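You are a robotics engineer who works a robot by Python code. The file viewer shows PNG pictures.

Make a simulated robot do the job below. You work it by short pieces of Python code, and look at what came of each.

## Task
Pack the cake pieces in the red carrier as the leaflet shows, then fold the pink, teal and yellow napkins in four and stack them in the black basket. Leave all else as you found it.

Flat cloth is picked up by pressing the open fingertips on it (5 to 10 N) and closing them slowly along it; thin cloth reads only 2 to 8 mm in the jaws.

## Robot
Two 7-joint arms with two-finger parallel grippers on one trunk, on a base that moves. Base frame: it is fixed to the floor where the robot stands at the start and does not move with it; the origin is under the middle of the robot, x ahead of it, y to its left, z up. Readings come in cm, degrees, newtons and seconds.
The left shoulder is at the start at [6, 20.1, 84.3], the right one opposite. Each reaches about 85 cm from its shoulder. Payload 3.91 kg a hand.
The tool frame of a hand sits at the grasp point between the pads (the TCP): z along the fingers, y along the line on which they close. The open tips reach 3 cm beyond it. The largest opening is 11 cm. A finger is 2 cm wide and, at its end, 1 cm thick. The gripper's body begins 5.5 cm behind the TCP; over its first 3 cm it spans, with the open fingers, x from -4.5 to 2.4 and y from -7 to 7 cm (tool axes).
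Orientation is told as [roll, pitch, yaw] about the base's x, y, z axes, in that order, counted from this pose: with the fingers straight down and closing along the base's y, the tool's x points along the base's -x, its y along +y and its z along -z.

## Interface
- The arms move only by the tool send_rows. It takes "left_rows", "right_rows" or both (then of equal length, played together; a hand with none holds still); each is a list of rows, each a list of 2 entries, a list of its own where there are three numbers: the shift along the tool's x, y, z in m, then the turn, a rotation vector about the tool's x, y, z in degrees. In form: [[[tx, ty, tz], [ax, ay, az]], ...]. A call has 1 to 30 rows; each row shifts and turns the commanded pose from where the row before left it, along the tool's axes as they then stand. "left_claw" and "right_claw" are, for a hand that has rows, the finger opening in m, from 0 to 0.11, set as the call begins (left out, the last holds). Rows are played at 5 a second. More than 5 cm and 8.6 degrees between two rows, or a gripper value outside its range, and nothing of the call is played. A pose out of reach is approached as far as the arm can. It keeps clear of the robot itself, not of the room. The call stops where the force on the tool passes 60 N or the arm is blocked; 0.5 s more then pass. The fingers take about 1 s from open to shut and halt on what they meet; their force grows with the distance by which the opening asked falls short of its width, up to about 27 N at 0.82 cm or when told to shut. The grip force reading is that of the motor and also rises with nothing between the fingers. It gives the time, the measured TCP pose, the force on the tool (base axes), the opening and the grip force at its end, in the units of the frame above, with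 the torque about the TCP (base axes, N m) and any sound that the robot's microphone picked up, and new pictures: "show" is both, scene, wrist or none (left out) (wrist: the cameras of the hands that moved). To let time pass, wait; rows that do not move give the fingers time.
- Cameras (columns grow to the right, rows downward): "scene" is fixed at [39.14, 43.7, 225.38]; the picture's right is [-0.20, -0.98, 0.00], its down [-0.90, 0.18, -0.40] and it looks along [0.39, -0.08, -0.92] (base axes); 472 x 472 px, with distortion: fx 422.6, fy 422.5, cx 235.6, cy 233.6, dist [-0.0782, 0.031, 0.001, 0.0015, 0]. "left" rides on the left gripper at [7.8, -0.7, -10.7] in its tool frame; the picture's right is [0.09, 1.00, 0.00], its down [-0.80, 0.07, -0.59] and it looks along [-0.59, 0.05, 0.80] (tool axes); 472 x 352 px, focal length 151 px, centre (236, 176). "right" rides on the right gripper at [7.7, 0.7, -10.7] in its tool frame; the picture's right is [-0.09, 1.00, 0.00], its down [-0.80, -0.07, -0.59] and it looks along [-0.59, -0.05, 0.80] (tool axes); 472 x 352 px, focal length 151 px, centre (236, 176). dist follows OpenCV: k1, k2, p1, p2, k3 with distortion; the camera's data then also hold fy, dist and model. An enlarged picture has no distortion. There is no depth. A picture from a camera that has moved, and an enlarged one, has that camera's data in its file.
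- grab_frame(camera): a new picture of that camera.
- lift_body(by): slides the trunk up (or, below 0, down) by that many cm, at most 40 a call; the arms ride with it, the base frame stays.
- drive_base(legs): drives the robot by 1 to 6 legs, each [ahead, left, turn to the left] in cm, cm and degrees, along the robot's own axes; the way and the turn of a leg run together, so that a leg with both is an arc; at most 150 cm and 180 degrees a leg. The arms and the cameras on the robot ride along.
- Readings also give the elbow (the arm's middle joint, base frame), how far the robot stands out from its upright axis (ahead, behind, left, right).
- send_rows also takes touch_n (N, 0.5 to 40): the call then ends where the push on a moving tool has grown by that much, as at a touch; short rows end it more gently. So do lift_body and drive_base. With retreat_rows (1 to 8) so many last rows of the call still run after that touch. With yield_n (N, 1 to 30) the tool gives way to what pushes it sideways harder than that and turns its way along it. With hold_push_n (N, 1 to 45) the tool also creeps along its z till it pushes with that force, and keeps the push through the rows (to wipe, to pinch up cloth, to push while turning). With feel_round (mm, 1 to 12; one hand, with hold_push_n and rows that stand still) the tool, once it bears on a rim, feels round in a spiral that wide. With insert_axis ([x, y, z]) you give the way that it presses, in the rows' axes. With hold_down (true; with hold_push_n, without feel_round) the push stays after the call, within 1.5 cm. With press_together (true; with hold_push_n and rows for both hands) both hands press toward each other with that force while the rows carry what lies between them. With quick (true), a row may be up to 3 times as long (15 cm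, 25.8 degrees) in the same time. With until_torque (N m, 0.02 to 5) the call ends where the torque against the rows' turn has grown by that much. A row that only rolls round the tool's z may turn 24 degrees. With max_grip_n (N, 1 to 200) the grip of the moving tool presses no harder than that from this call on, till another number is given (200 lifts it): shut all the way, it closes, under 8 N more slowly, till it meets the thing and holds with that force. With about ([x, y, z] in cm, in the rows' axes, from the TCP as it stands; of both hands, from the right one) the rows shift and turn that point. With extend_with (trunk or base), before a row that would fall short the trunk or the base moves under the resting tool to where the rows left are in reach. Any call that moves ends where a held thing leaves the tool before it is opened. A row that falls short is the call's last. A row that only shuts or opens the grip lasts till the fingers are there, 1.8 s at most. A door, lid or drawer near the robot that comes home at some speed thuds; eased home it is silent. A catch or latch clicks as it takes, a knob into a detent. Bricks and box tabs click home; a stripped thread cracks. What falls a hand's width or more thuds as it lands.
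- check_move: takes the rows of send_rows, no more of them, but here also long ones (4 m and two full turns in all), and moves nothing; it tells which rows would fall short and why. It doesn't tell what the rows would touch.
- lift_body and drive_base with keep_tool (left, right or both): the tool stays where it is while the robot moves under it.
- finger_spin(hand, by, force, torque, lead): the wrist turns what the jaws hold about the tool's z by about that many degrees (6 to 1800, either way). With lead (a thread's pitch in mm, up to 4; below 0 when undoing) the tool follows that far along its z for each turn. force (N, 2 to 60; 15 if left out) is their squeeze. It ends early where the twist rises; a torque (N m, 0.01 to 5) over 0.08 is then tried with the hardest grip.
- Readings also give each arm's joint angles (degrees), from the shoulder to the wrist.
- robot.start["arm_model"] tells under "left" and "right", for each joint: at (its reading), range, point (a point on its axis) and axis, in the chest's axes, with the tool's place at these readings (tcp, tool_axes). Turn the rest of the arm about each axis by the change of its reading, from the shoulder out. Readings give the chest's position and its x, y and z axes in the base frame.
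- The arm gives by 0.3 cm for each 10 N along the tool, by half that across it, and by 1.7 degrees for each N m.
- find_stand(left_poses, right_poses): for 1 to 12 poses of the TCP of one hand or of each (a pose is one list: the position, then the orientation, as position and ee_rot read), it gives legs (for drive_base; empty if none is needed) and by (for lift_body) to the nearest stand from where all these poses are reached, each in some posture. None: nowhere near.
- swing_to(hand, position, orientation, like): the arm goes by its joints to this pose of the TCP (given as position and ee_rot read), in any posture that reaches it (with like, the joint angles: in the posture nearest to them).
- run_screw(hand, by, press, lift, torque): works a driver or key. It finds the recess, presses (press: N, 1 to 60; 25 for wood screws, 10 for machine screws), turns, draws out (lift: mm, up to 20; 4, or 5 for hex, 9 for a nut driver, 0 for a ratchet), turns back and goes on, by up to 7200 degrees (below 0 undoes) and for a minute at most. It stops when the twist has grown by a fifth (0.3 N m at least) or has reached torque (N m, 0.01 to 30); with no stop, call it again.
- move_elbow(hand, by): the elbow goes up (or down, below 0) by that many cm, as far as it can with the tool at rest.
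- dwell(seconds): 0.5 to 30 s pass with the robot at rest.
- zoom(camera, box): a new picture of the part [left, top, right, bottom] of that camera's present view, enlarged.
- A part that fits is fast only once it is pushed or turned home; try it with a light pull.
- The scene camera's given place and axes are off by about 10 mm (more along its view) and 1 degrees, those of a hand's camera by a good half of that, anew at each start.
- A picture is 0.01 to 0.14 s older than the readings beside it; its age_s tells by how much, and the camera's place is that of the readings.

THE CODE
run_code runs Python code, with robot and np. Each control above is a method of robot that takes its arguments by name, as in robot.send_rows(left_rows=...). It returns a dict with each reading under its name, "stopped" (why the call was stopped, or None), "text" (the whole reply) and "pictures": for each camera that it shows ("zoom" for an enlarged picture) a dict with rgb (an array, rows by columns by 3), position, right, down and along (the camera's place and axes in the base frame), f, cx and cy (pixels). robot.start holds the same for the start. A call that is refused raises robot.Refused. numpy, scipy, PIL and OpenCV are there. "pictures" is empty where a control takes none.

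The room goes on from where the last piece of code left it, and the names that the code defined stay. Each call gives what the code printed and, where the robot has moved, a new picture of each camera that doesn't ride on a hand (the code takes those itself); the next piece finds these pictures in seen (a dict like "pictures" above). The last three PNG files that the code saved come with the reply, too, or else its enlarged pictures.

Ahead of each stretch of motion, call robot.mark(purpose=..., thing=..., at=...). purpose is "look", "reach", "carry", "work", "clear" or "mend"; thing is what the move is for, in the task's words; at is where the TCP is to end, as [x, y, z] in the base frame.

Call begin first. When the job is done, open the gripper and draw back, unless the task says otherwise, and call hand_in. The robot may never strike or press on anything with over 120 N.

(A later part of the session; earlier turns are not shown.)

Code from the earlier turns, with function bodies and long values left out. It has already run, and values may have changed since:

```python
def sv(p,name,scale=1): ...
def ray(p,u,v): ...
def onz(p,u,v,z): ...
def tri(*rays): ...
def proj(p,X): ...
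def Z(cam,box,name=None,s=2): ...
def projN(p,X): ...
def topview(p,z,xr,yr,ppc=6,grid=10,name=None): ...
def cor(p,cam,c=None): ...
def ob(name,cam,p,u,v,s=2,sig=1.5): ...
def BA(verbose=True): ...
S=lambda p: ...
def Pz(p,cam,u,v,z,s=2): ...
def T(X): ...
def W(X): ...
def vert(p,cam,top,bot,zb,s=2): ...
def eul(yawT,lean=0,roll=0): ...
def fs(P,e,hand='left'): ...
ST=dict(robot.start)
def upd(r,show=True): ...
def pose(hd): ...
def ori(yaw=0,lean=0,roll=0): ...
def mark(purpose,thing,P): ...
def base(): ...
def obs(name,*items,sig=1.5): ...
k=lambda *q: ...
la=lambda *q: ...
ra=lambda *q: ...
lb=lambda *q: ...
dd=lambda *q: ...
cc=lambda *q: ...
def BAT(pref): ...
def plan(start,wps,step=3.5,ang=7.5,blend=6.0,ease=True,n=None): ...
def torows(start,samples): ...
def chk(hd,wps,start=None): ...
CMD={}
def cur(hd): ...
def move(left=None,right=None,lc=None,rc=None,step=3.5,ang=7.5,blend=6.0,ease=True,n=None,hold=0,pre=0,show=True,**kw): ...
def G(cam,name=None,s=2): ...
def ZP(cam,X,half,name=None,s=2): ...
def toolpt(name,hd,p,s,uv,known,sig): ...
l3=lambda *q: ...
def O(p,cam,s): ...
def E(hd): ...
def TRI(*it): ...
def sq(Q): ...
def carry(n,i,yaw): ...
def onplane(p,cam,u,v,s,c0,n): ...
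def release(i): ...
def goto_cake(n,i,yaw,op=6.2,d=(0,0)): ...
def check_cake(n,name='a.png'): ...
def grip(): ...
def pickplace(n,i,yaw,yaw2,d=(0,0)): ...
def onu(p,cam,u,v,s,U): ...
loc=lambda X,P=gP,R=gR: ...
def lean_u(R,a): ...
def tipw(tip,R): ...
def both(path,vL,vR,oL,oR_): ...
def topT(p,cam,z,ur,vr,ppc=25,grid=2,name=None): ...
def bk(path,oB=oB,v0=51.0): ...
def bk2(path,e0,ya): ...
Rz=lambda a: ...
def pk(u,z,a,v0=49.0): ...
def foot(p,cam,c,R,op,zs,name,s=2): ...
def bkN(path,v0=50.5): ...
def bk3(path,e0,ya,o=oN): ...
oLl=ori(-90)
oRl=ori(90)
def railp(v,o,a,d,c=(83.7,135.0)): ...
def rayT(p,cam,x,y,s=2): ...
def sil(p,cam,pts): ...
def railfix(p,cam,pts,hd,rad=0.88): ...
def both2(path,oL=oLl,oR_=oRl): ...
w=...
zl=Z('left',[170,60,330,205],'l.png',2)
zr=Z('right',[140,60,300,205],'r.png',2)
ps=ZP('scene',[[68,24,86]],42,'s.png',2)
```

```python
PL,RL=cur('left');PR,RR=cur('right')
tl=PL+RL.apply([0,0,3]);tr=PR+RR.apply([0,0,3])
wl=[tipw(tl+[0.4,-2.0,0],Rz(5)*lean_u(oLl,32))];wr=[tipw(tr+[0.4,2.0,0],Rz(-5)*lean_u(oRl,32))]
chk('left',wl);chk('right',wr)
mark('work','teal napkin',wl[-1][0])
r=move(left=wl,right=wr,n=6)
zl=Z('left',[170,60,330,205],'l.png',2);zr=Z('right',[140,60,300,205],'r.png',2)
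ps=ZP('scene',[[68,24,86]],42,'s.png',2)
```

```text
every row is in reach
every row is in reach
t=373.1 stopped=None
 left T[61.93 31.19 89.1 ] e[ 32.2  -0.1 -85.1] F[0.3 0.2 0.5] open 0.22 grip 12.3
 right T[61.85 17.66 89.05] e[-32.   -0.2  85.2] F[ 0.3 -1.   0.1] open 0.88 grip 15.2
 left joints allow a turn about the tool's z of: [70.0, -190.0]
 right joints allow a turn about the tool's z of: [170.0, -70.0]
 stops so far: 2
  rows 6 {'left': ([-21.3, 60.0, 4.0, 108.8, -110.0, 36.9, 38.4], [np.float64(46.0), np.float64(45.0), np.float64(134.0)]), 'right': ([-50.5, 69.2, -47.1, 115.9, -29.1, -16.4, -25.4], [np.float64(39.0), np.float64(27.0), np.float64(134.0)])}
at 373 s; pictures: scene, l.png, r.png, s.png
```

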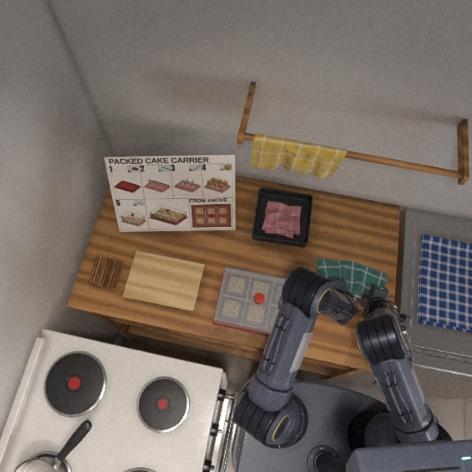

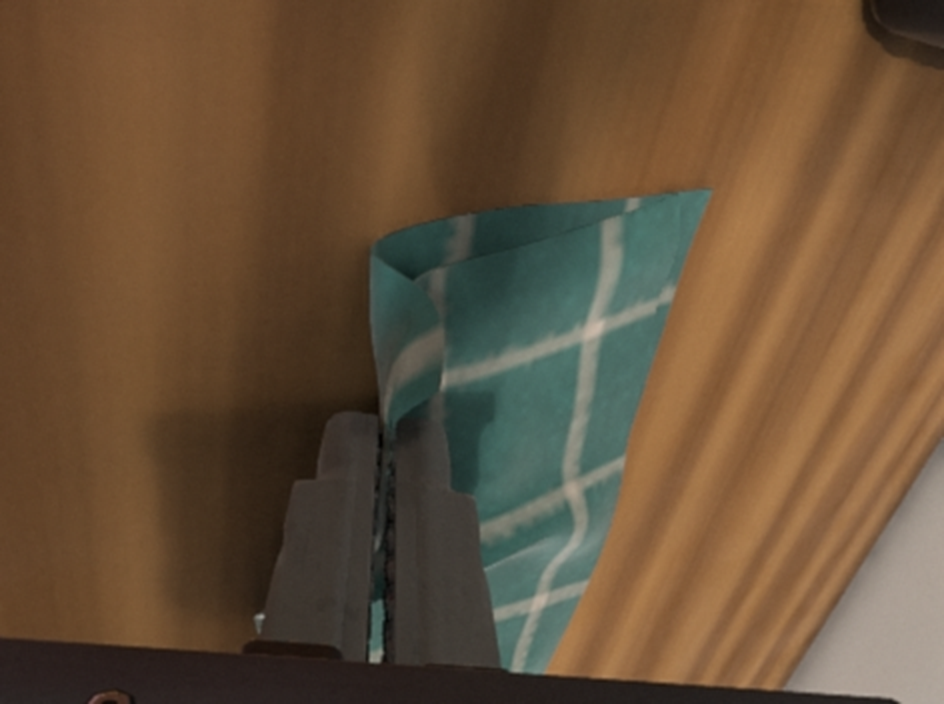

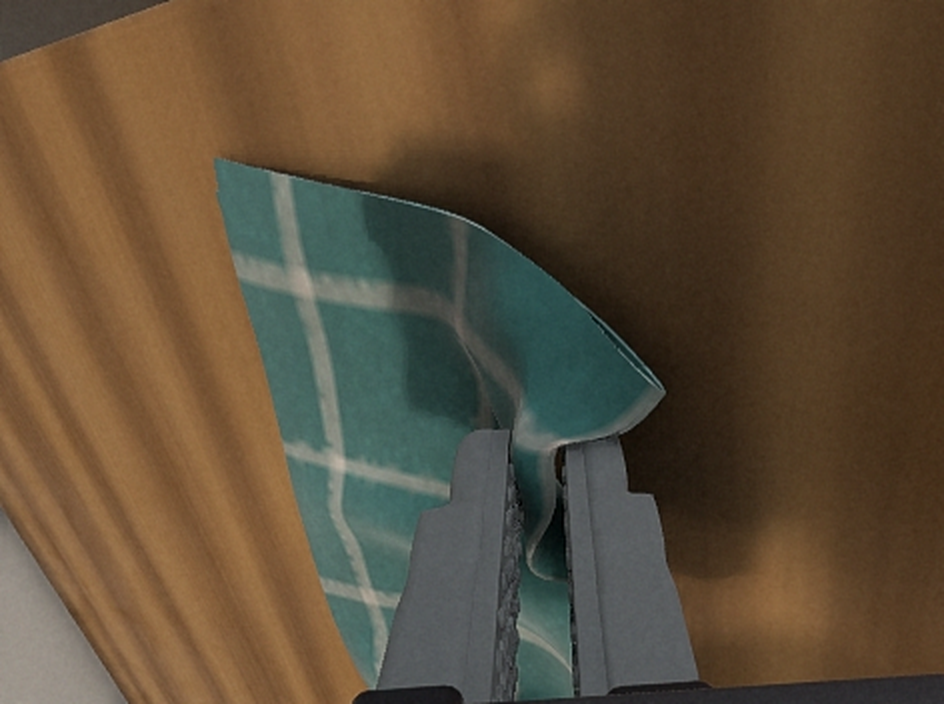

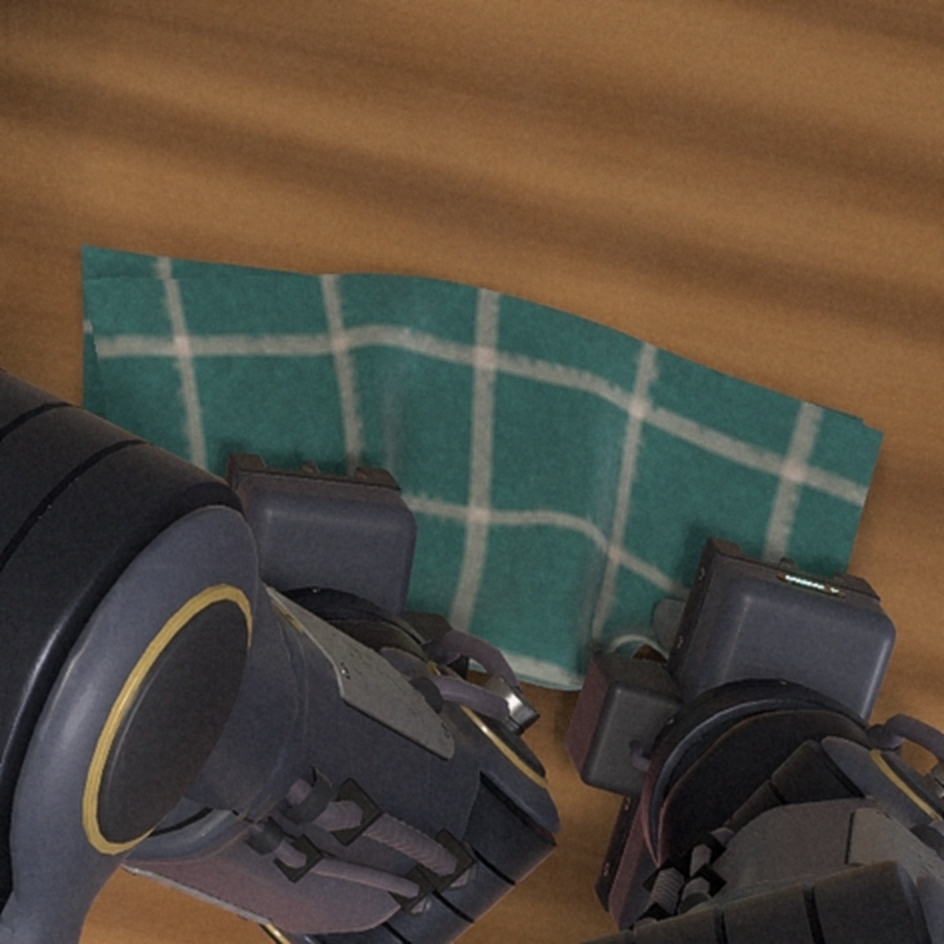

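```python
Lc=O(zl,'left',2);Rc=O(zr,'right',2);Sc=O(ps,'scene',2)
print('centre far',TRI(Lc(540,603),Rc(373,598),Sc(485,356)))
print('L2 far',TRI(Lc(573,490),Sc(340,343)),'R2 far',TRI(Rc(337,462),Sc(638,408)))
print('L1 far',TRI(Lc(594,328),Sc(180,347)),'R1 far',TRI(Rc(300,281),Sc(795,470)))
Z('scene',[335,255,385,305],'s.png',2)
```

```text
centre far (array([72.14, 23.93, 85.16]), array([0.08, 0.09, 0.08]))
L2 far (array([71.62, 28.57, 85.39]), array([0.02, 0.02])) R2 far (array([71.53, 19.  , 85.06]), array([0.04, 0.04]))
L1 far (array([70.57, 33.49, 85.14]), array([0.03, 0.03])) R1 far (array([70.43, 13.99, 85.18]), array([0.05, 0.05]))
at 373 s; pictures: s.png
```

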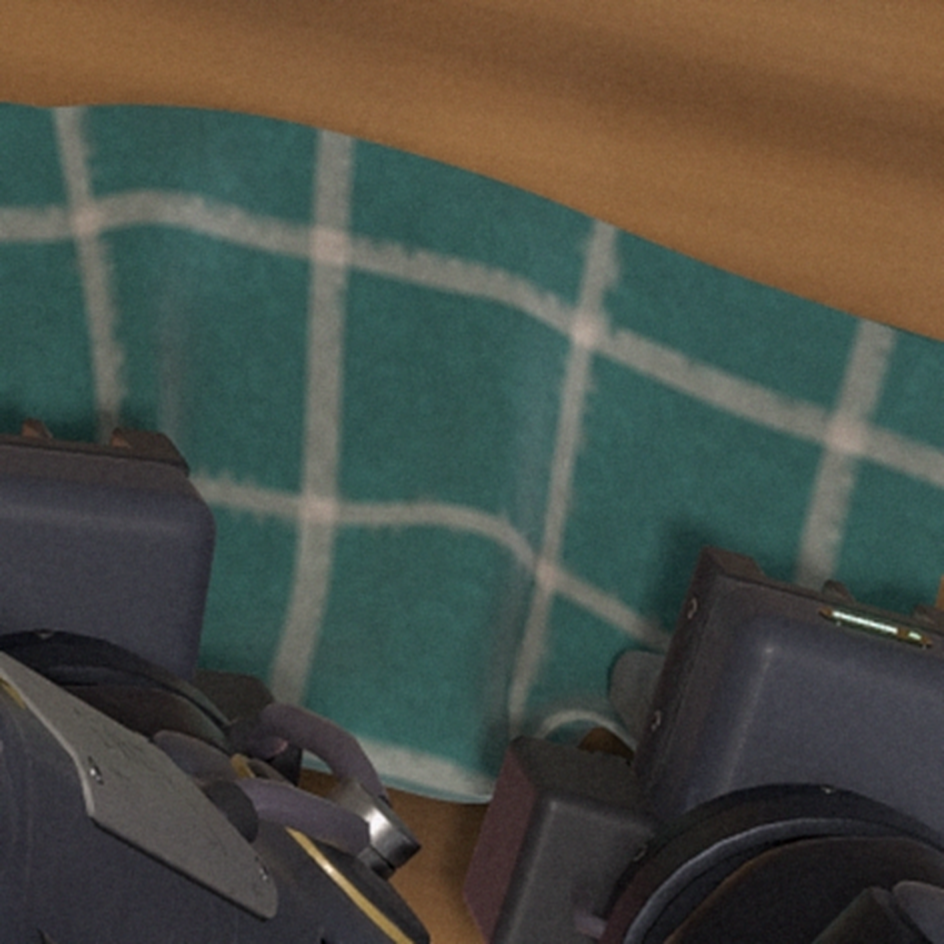

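```python
wl=[tipw([62.6,33.45,86.5],lean_u(oLl,32))];wr=[tipw([62.6,15.45,86.5],lean_u(oRl,32))]
mark('mend','teal napkin',wl[-1][0])
r=move(left=wl,right=wr,n=5,show=False)
ps0=ZP('scene',[[68,24,86]],42,'s0.png',2)
wl=[tipw([60.0,33.45,89.6],lean_u(oLl,30)),tipw([59.5,32,95],lean_u(oLl,16))]
wr=[tipw([60.0,15.45,89.6],lean_u(oRl,30)),tipw([59.5,12,96],lean_u(oRl,14))]
mark('clear','teal napkin',wl[-1][0])
r=move(left=wl,right=wr,lc=2.0,rc=2.4,pre=3,step=2.2,blend=2)
zl=Z('left',[170,60,370,205],'l.png',2)
ps=ZP('scene',[[68,24,86]],42,'s.png',2)
```

```text
t=377.6 stopped=None
 left T[58.73 31.96 97.88] e[ 16.   -0.2 -90.2] F[ 0.4 -0.1  0. ] open 2.02 grip 0.0
 right T[58.8  11.96 98.9 ] e[-14.   -0.1  89.9] F[-0.  -1.   0.3] open 2.39 grip 0.0
 left joints allow a turn about the tool's z of: [160.0, -290.0]
 right joints allow a turn about the tool's z of: [310.0, -140.0]
 stops so far: 2
  rows 11 {'left': ([-16.0, 43.8, 13.2, 108.2, -61.4, 39.0, -15.1], [np.float64(41.0), np.float64(51.0), np.float64(140.0)]), 'right': ([-12.8, 31.7, -6.1, 114.1, -40.5, 28.4, -49.8], [np.float64(36.0), np.float64(2.0), np.float64(143.0)])}
at 378 s; pictures: scene, s0.png, l.png, s.png
```

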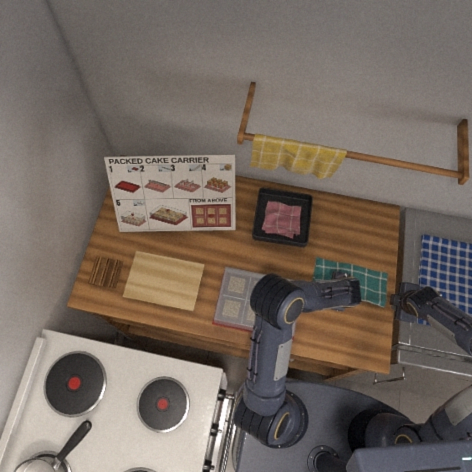

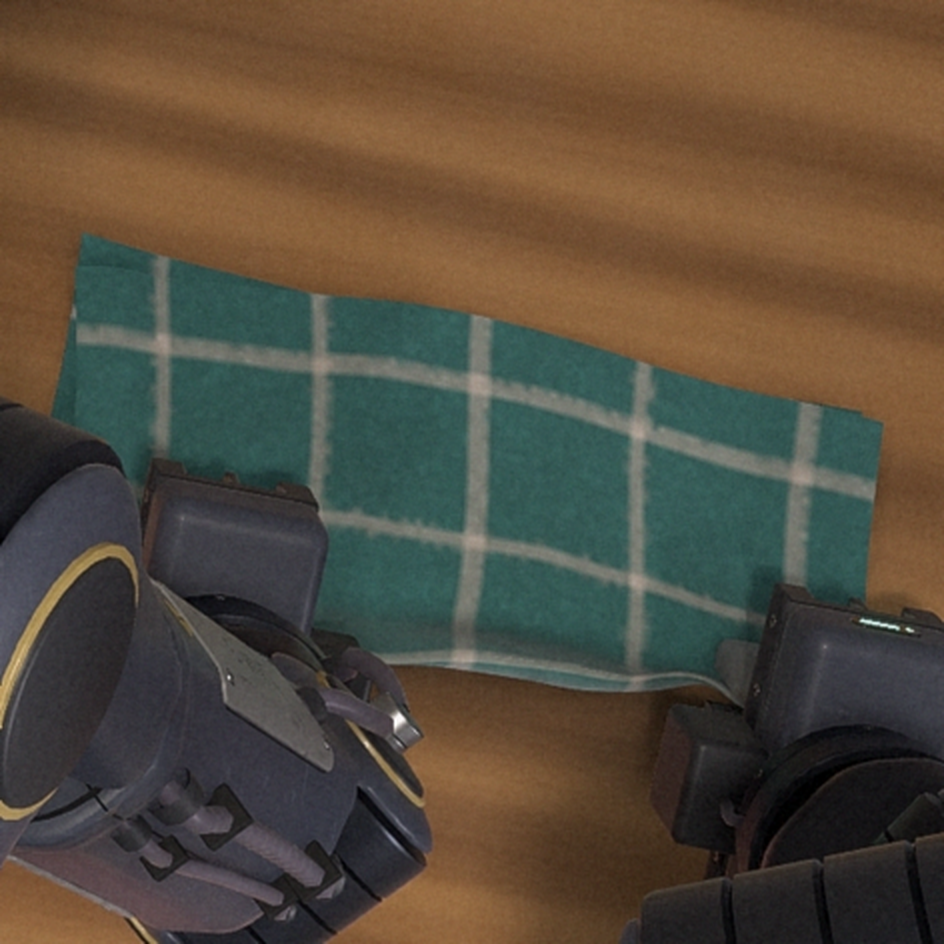

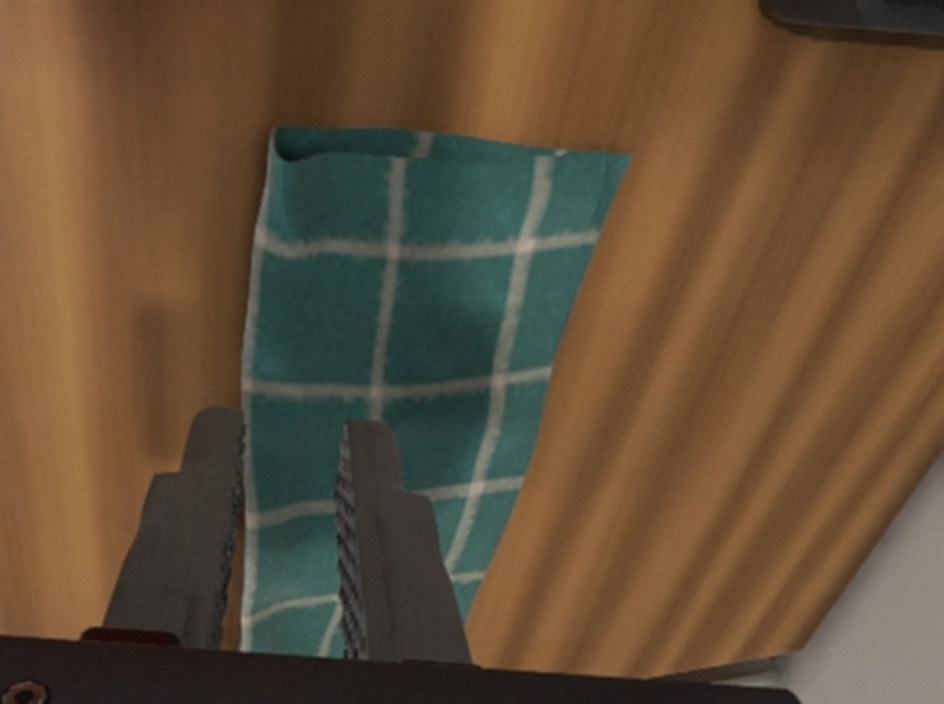

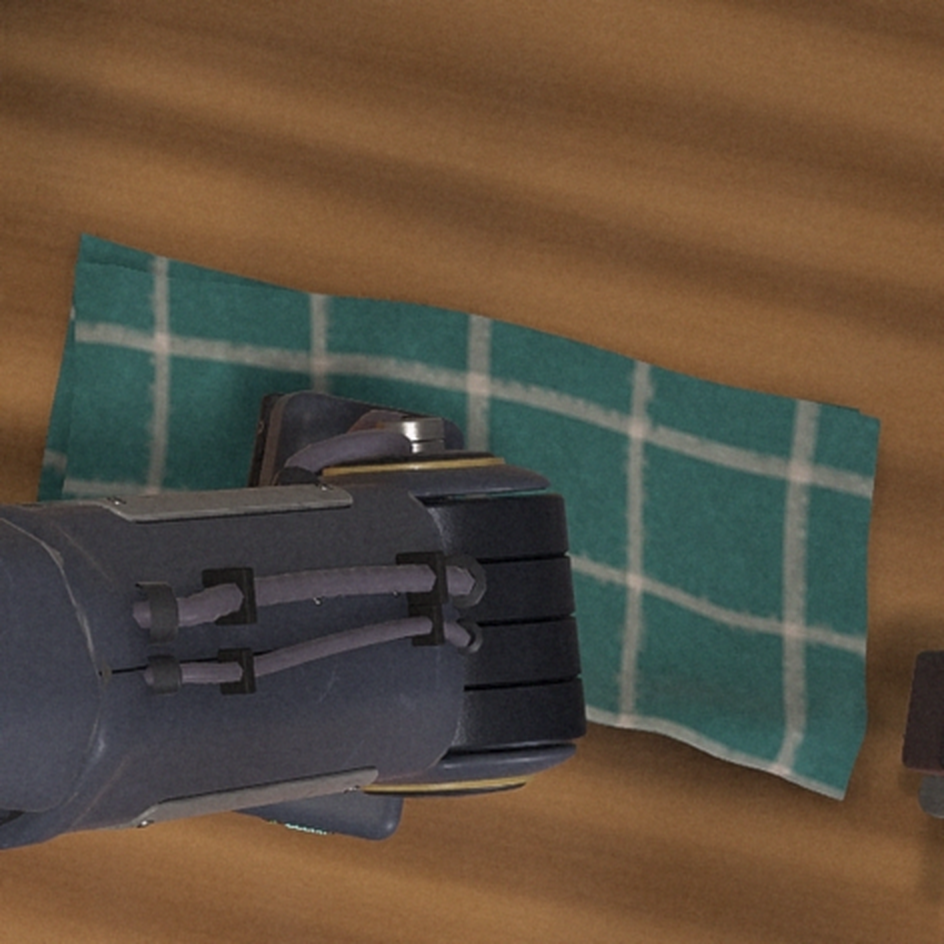

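```python
im=topT(zl,'left',85.35,(57,77),(14,40),ppc=34,grid=1,name='t.png')
im=topT(ps,'scene',85.3,(57,77),(9,40),ppc=30,grid=1,name='t2.png')
print(TRI(('left',zl,2,(248,622)),('scene',ps,2,(626,722))),TRI(('left',zl,2,(476,488)),('scene',ps,2,(480,385))))
```

```text
(array([60.94, 18.91, 86.36]), array([0.04, 0.04])) (array([71.22, 24.04, 85.17]), array([0.01, 0.01]))
at 378 s; pictures: t.png, t2.png
```

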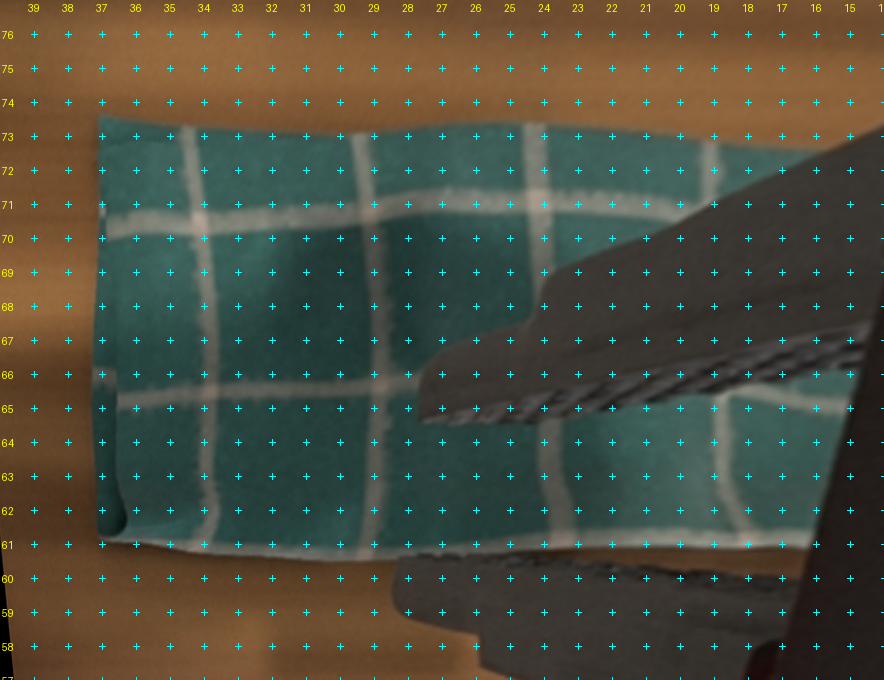

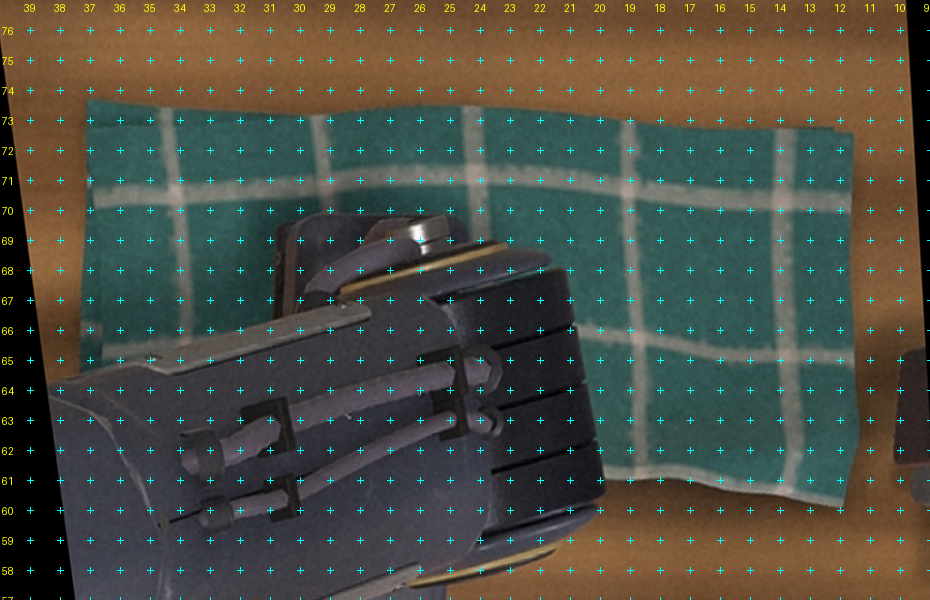

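```python
o0=ori(0)
wl=[tipw([60.6,25,89.5],ori(-12)),tipw([60.9,24.15,88.0],o0),tipw([60.9,24.15,85.6],o0)]
wr=[tipw([59,3,104],lean_u(oRl,18))]
chk('left',wl);chk('right',wr)
mark('reach','teal napkin',wl[-1][0])
r=move(left=wl,right=wr,lc=6.0,step=3.2,blend=1.5,max_grip_n=25)
r=move(left=[],n=4,hold_push_n=9)
print(ST['left_contact_force'], np.round(T(np.array(ST['left_wrist_torque'],float)),3))
zl=Z('left',[150,70,330,205],'l.png',2)
```

```text
every row is in reach
every row is in reach
t=381.6 stopped=None
 left T[61.04 24.07 88.57] e[-0.1  0.   0. ] F[0.2 0.2 0.1] open 6.01 grip 0.0
 right T[ 58.12   3.   106.79] e[-17.7   0.   90.1] F[-0.  -0.8  0.5] open 2.39 grip 0.0
 left joints allow a turn about the tool's z of: [240.0, -180.0]
 right joints allow a turn about the tool's z of: [320.0, -110.0]
 stops so far: 2
  rows 15 {'left': ([-25.4, 66.7, 2.1, 82.1, -29.0, 44.1, 49.9], [np.float64(47.0), np.float64(41.0), np.float64(132.0)]), 'right': ([0.5, 14.9, -1.4, 113.7, -31.6, 36.2, -72.0], [np.float64(27.0), np.float64(-3.0), np.float64(145.0)])}
t=382.6 stopped=None
 left T[61.03 24.03 88.12] e[-0.1 -0.2 -0. ] F[-2.   1.6 11.5] open 6.01 grip 0.1
 right T[ 58.09   3.02 106.81] e[-17.8   0.   90.1] F[ 0.1 -0.7  0.2] open 2.39 grip 0.1
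 left_mean force: [-0.45, 0.95, 5.13]
 right_mean force: [-0.21, -0.68, 0.36]
 left joints allow a turn about the tool's z of: [240.0, -180.0]
 stops so far: 2
  rows 4 {'left': ([-25.5, 67.4, 1.8, 81.8, -29.1, 43.6, 50.1], [np.float64(47.0), np.float64(41.0), np.float64(131.0)])}
[-1.2, 2.2, 11.5] [0.06 0.01 0.01]
at 383 s; pictures: scene, l.png
```

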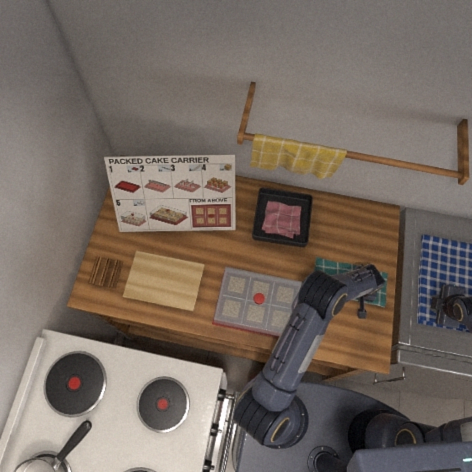

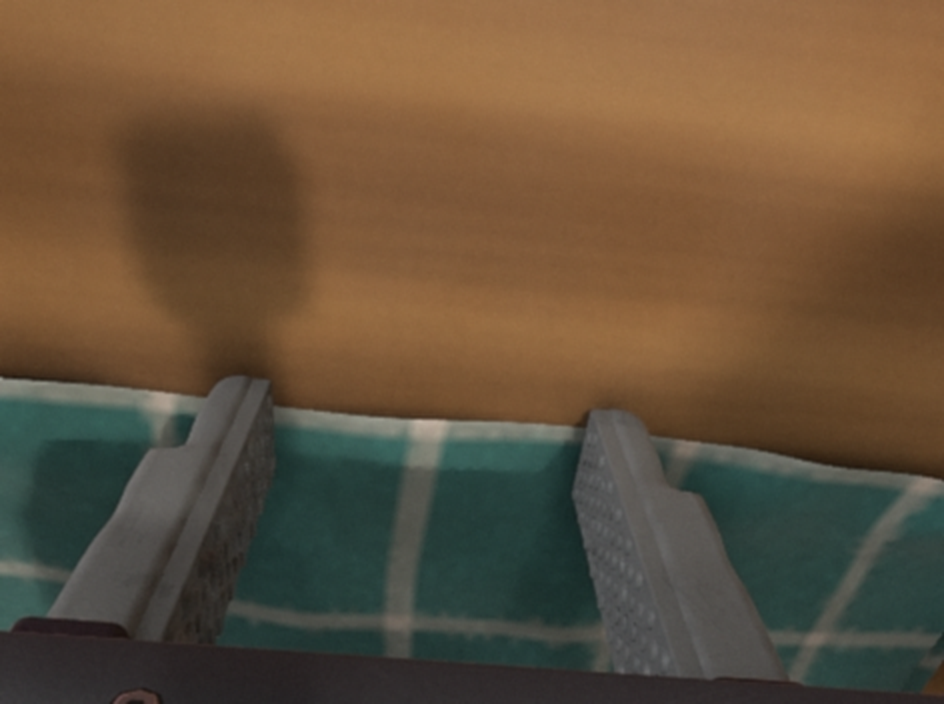

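```python
mark('work','teal napkin',pose('left')[0])
r=move(left=[],n=2,lc=1.3,hold_push_n=8)
zl=Z('left',[150,70,330,205],'l.png',2)
ps=ZP('scene',[[68,24,86]],42,'s.png',2)
zr=ZP('right',[[66,24,86]],60,'r.png',2)
```

```text
t=384.4 stopped=None
 left T[61.1  24.01 88.12] e[-0.3 -0.2  0.1] F[-0.6  0.1  8.4] open 1.24 grip 1.2
 right T[ 58.09   2.99 106.81] e[-17.7   0.   90.1] F[ 0.  -0.5  0.4] open 2.39 grip 0.2
 left_mean force: [-0.14, -0.06, 7.68]
 right_mean force: [-0.22, -0.6, 0.29]
 left joints allow a turn about the tool's z of: [240.0, -180.0]
 stops so far: 2
  rows 2 {'left': ([-25.4, 67.3, 1.9, 81.9, -29.0, 43.4, 50.0], [np.float64(47.0), np.float64(41.0), np.float64(131.0)])}
at 384 s; pictures: scene, l.png, s.png, r.png
```

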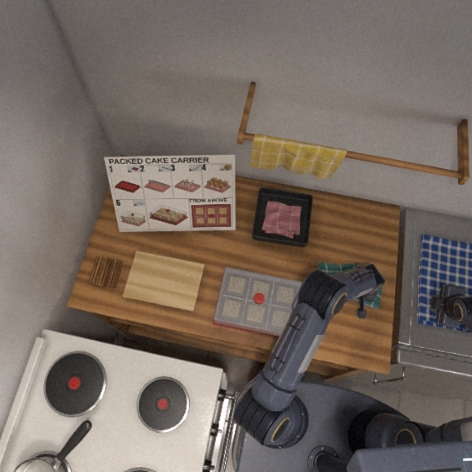

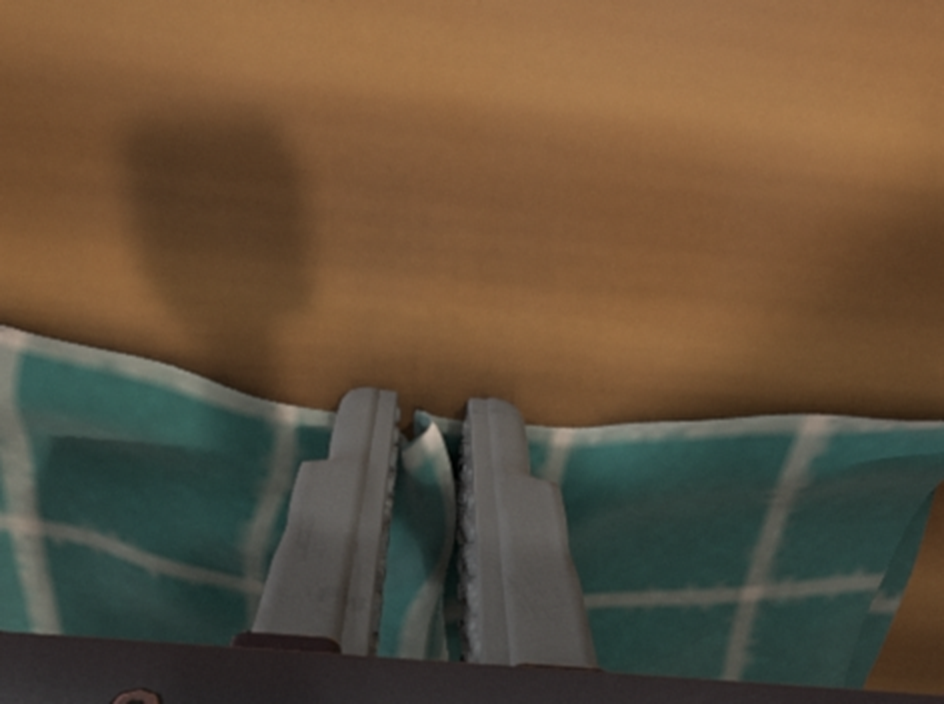

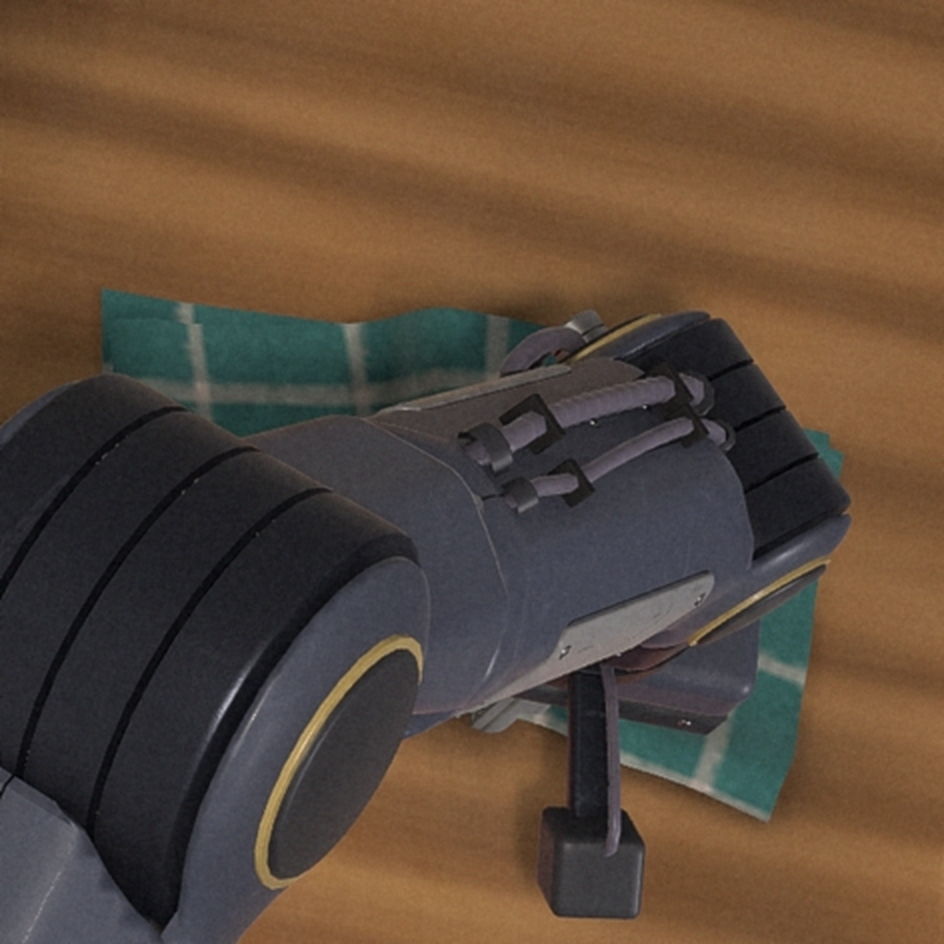

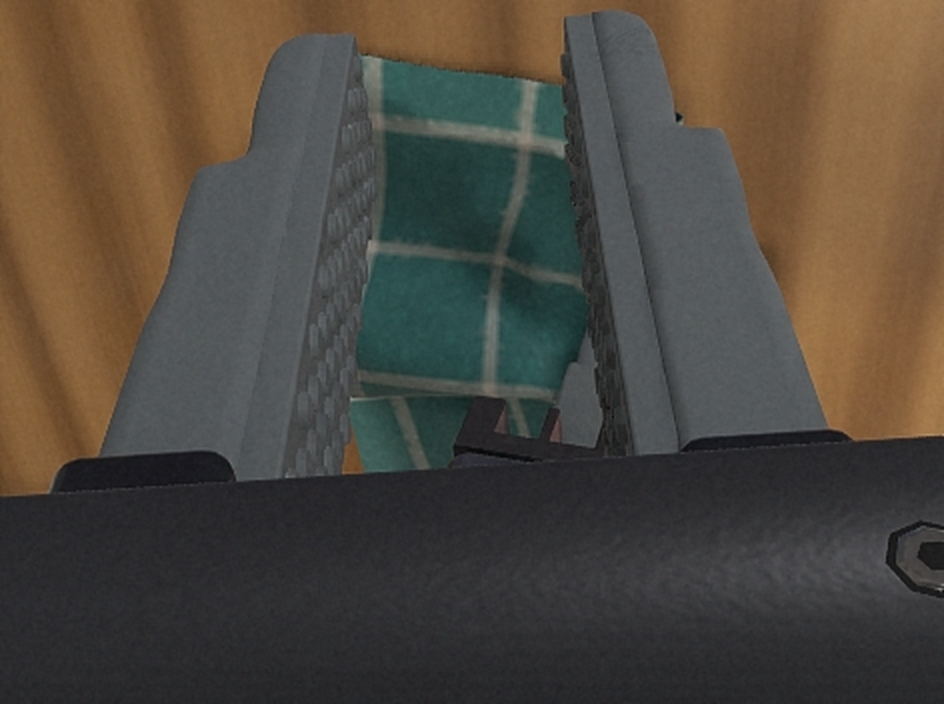

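```python
CMD.clear()
wl=[tipw([61.1,24.0,86.6],o0),tipw([62.5,24.0,88.2],o0),tipw([66.0,24.0,88.0],o0)]
mark('reach','teal napkin',[66.3,24,88.5])
r=move(left=wl[:1],n=2,ease=False,show=False)
r=move(left=wl[1:],lc=4.6,step=1.8,blend=1.5)
zl=Z('left',[150,70,330,205],'l.png',2)
ps=ZP('scene',[[66,24,86]],42,'s.png',2)
zr=ZP('right',[[66,24,86]],45,'r.png',2)
```

```text
t=386.7 stopped=None
 left T[65.94 24.06 90.62] e[0.3 0.1 0.1] F[ 0.4  0.2 -0.2] open 4.57 grip 0.1
 right T[ 58.13   3.   106.8 ] e[-17.7   0.   90.1] F[-0.  -1.   0.5] open 2.39 grip 0.1
 left joints allow a turn about the tool's z of: [230.0, -170.0]
 stops so far: 2
  rows 6 {'left': ([-23.3, 69.0, 3.2, 70.1, -27.1, 53.1, 43.9], [np.float64(48.0), np.float64(41.0), np.float64(130.0)])}
at 387 s; pictures: scene, l.png, s.png, r.png
```

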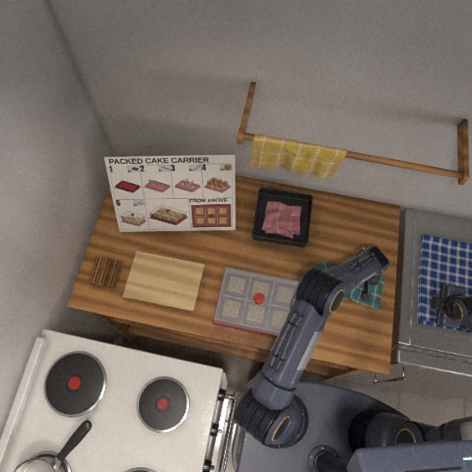

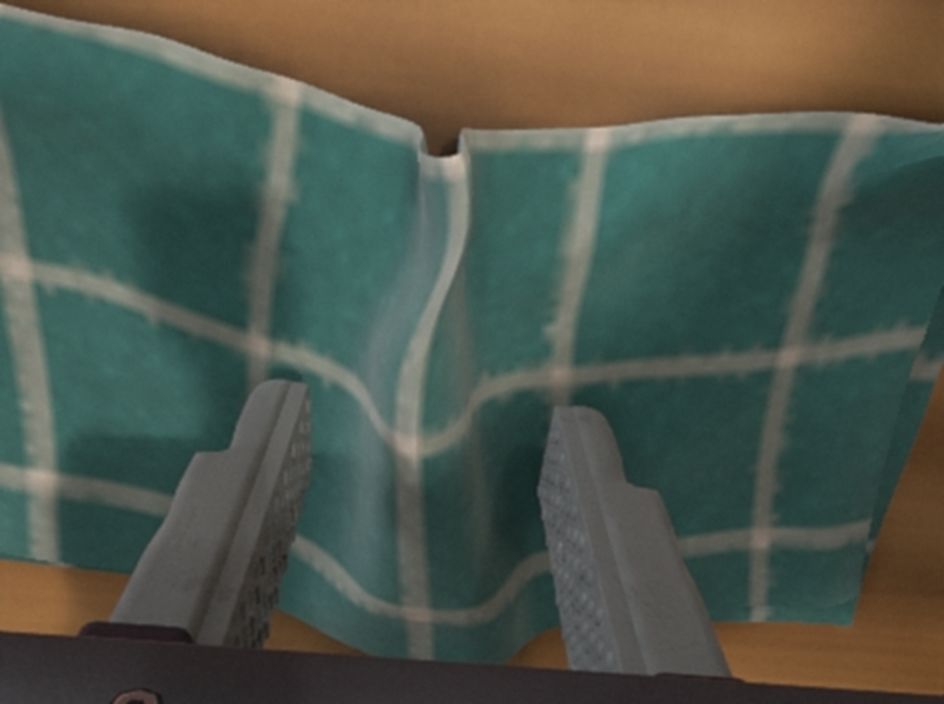

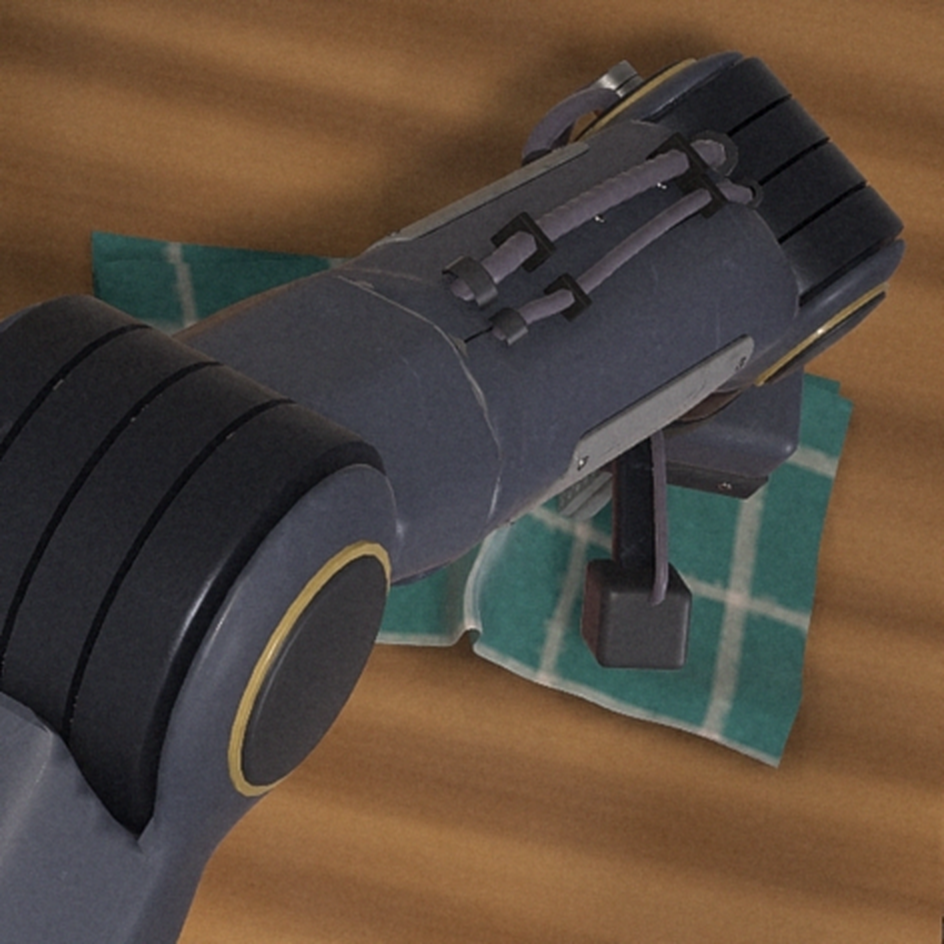

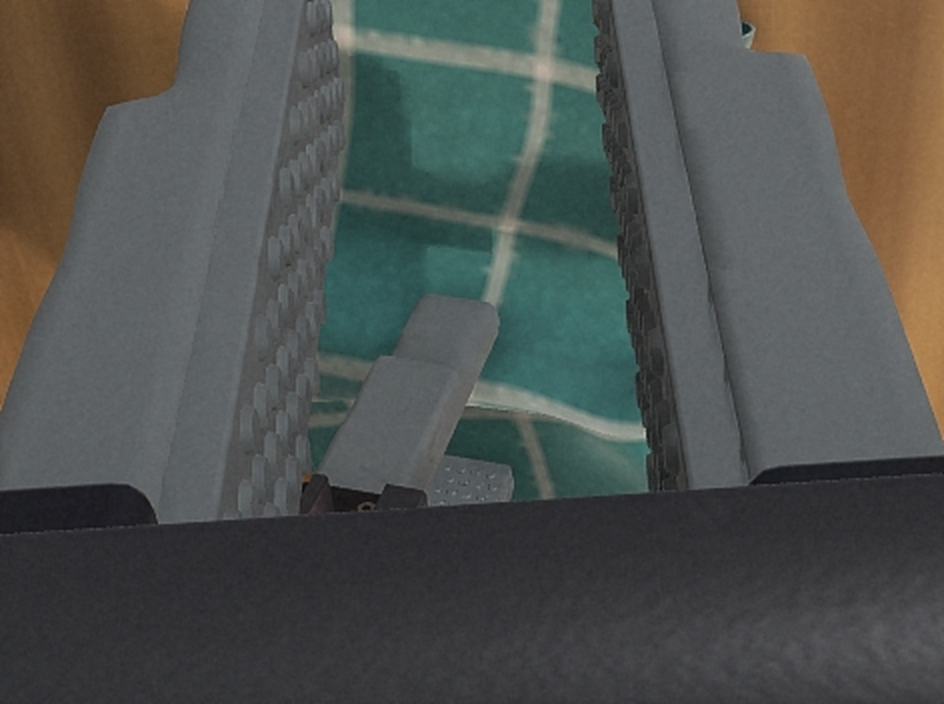

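```python
a=T(Pz(zl,'left',260,350,85.3));b=T(Pz(zl,'left',562,378,85.3));c=T(Pz(zl,'left',410,445,87.1));d=T(Pz(zl,'left',417,612,86.8))
print(a,b,c,d)
vc=((a[1]+b[1])/2+c[1]*0.8+d[1]*0.2)/2
wl=[tipw([66.8,vc,85.5],o0)]
r=move(left=wl,step=1.5)
r=move(left=[],n=2,lc=0,max_grip_n=10)
zl=Z('left',[150,70,330,205],'l.png',2)
```

```text
[65.44 20.31 85.3 ] [65.46 26.99 85.3 ] [66.48 23.7  87.1 ] [71.34 24.2  86.8 ]
t=387.9 stopped=None
 left T[66.76 23.73 88.15] e[0.3 0.  0.1] F[0.1 0.8 2.4] open 4.57 grip 0.1
 right T[ 58.12   3.   106.8 ] e[-17.7   0.   90.1] F[ 0.1 -0.8  0.4] open 2.39 grip 0.0
 left joints allow a turn about the tool's z of: [230.0, -170.0]
 stops so far: 2
  rows 4 {'left': ([-22.7, 72.9, 2.8, 66.8, -27.3, 52.1, 43.3], [np.float64(49.0), np.float64(40.0), np.float64(128.0)])}
t=391.4 stopped=None
 left T[66.75 23.8  88.21] e[ 0.5 -0.1  0.1] F[0.5 0.4 1.7] open 0.29 grip 13.2
 right T[ 58.12   3.   106.8 ] e[-17.7   0.   90.1] F[ 0.  -0.9  0.4] open 2.39 grip 0.0
 left_mean force: [0.43, -0.03, 1.37]
 right_mean force: [-0.33, -0.85, 0.43]
 left joints allow a turn about the tool's z of: [230.0, -170.0]
 stops so far: 2
  rows 2 {'left': ([-22.9, 72.8, 2.6, 66.9, -27.3, 52.2, 43.4], [np.float64(48.0), np.float64(40.0), np.float64(128.0)])}
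at 391 s; pictures: scene, l.png
```

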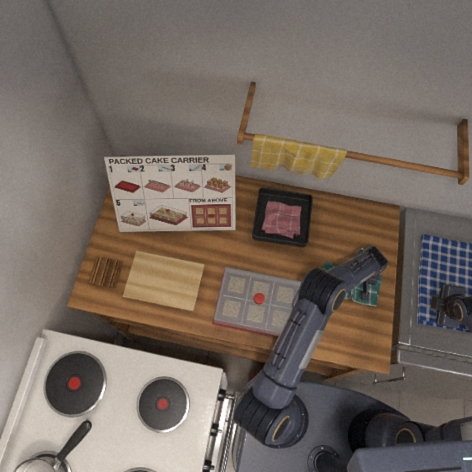

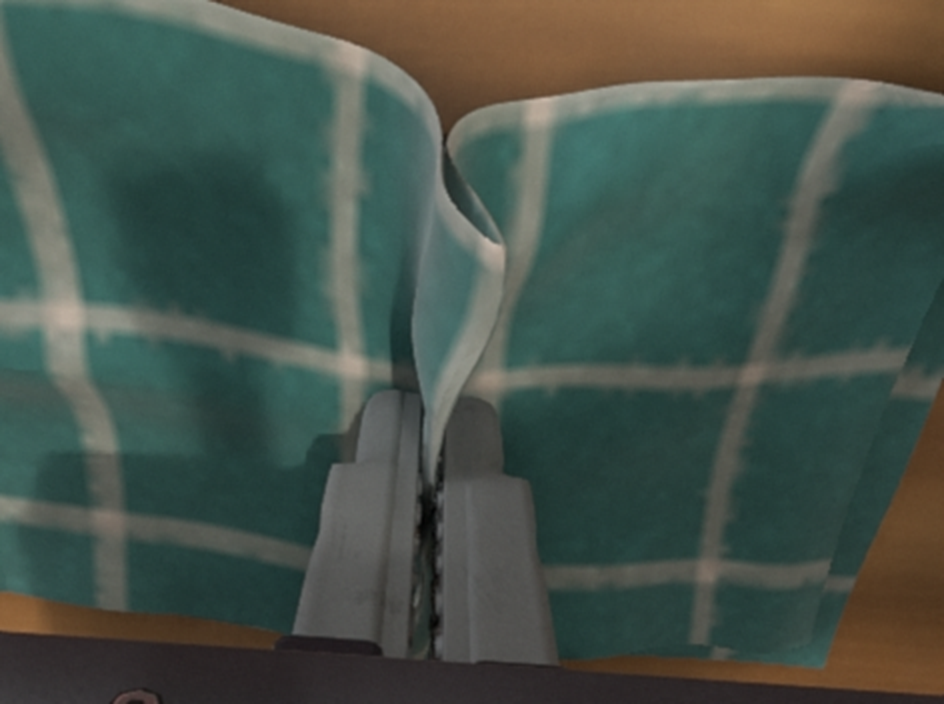

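```python
CMD.clear()
wl=[tipw([66.8,24.0,95],o0),tipw([70,29,99.5],lean_u(ori(-35),5))]
mark('carry','teal napkin',[85,51,97])
r=move(left=wl,step=2.2,blend=3)
zl=Z('left',[150,60,330,205],'l.png',2)
ps=ZP('scene',[[70,29,93]],42,'s.png',2)
zr=ZP('right',[[70,29,92]],60,'r.png',2)
```

```text
t=394.1 stopped=None
 left T[ 69.83  28.97 102.39] e[  2.6  -4.  -35.1] F[ 0.3  0.1 -0.1] open 0.27 grip 12.6
 right T[ 58.12   3.02 106.8 ] e[-17.7   0.   90.1] F[ 0.2 -0.8  0.6] open 2.39 grip 0.1
 left joints allow a turn about the tool's z of: [190.0, -210.0]
 stops so far: 2
  rows 12 {'left': ([-17.0, 56.2, 12.1, 68.9, -34.0, 63.7, 6.0], [np.float64(46.0), np.float64(48.0), np.float64(135.0)])}
at 395 s; pictures: scene, l.png, s.png, r.png
```

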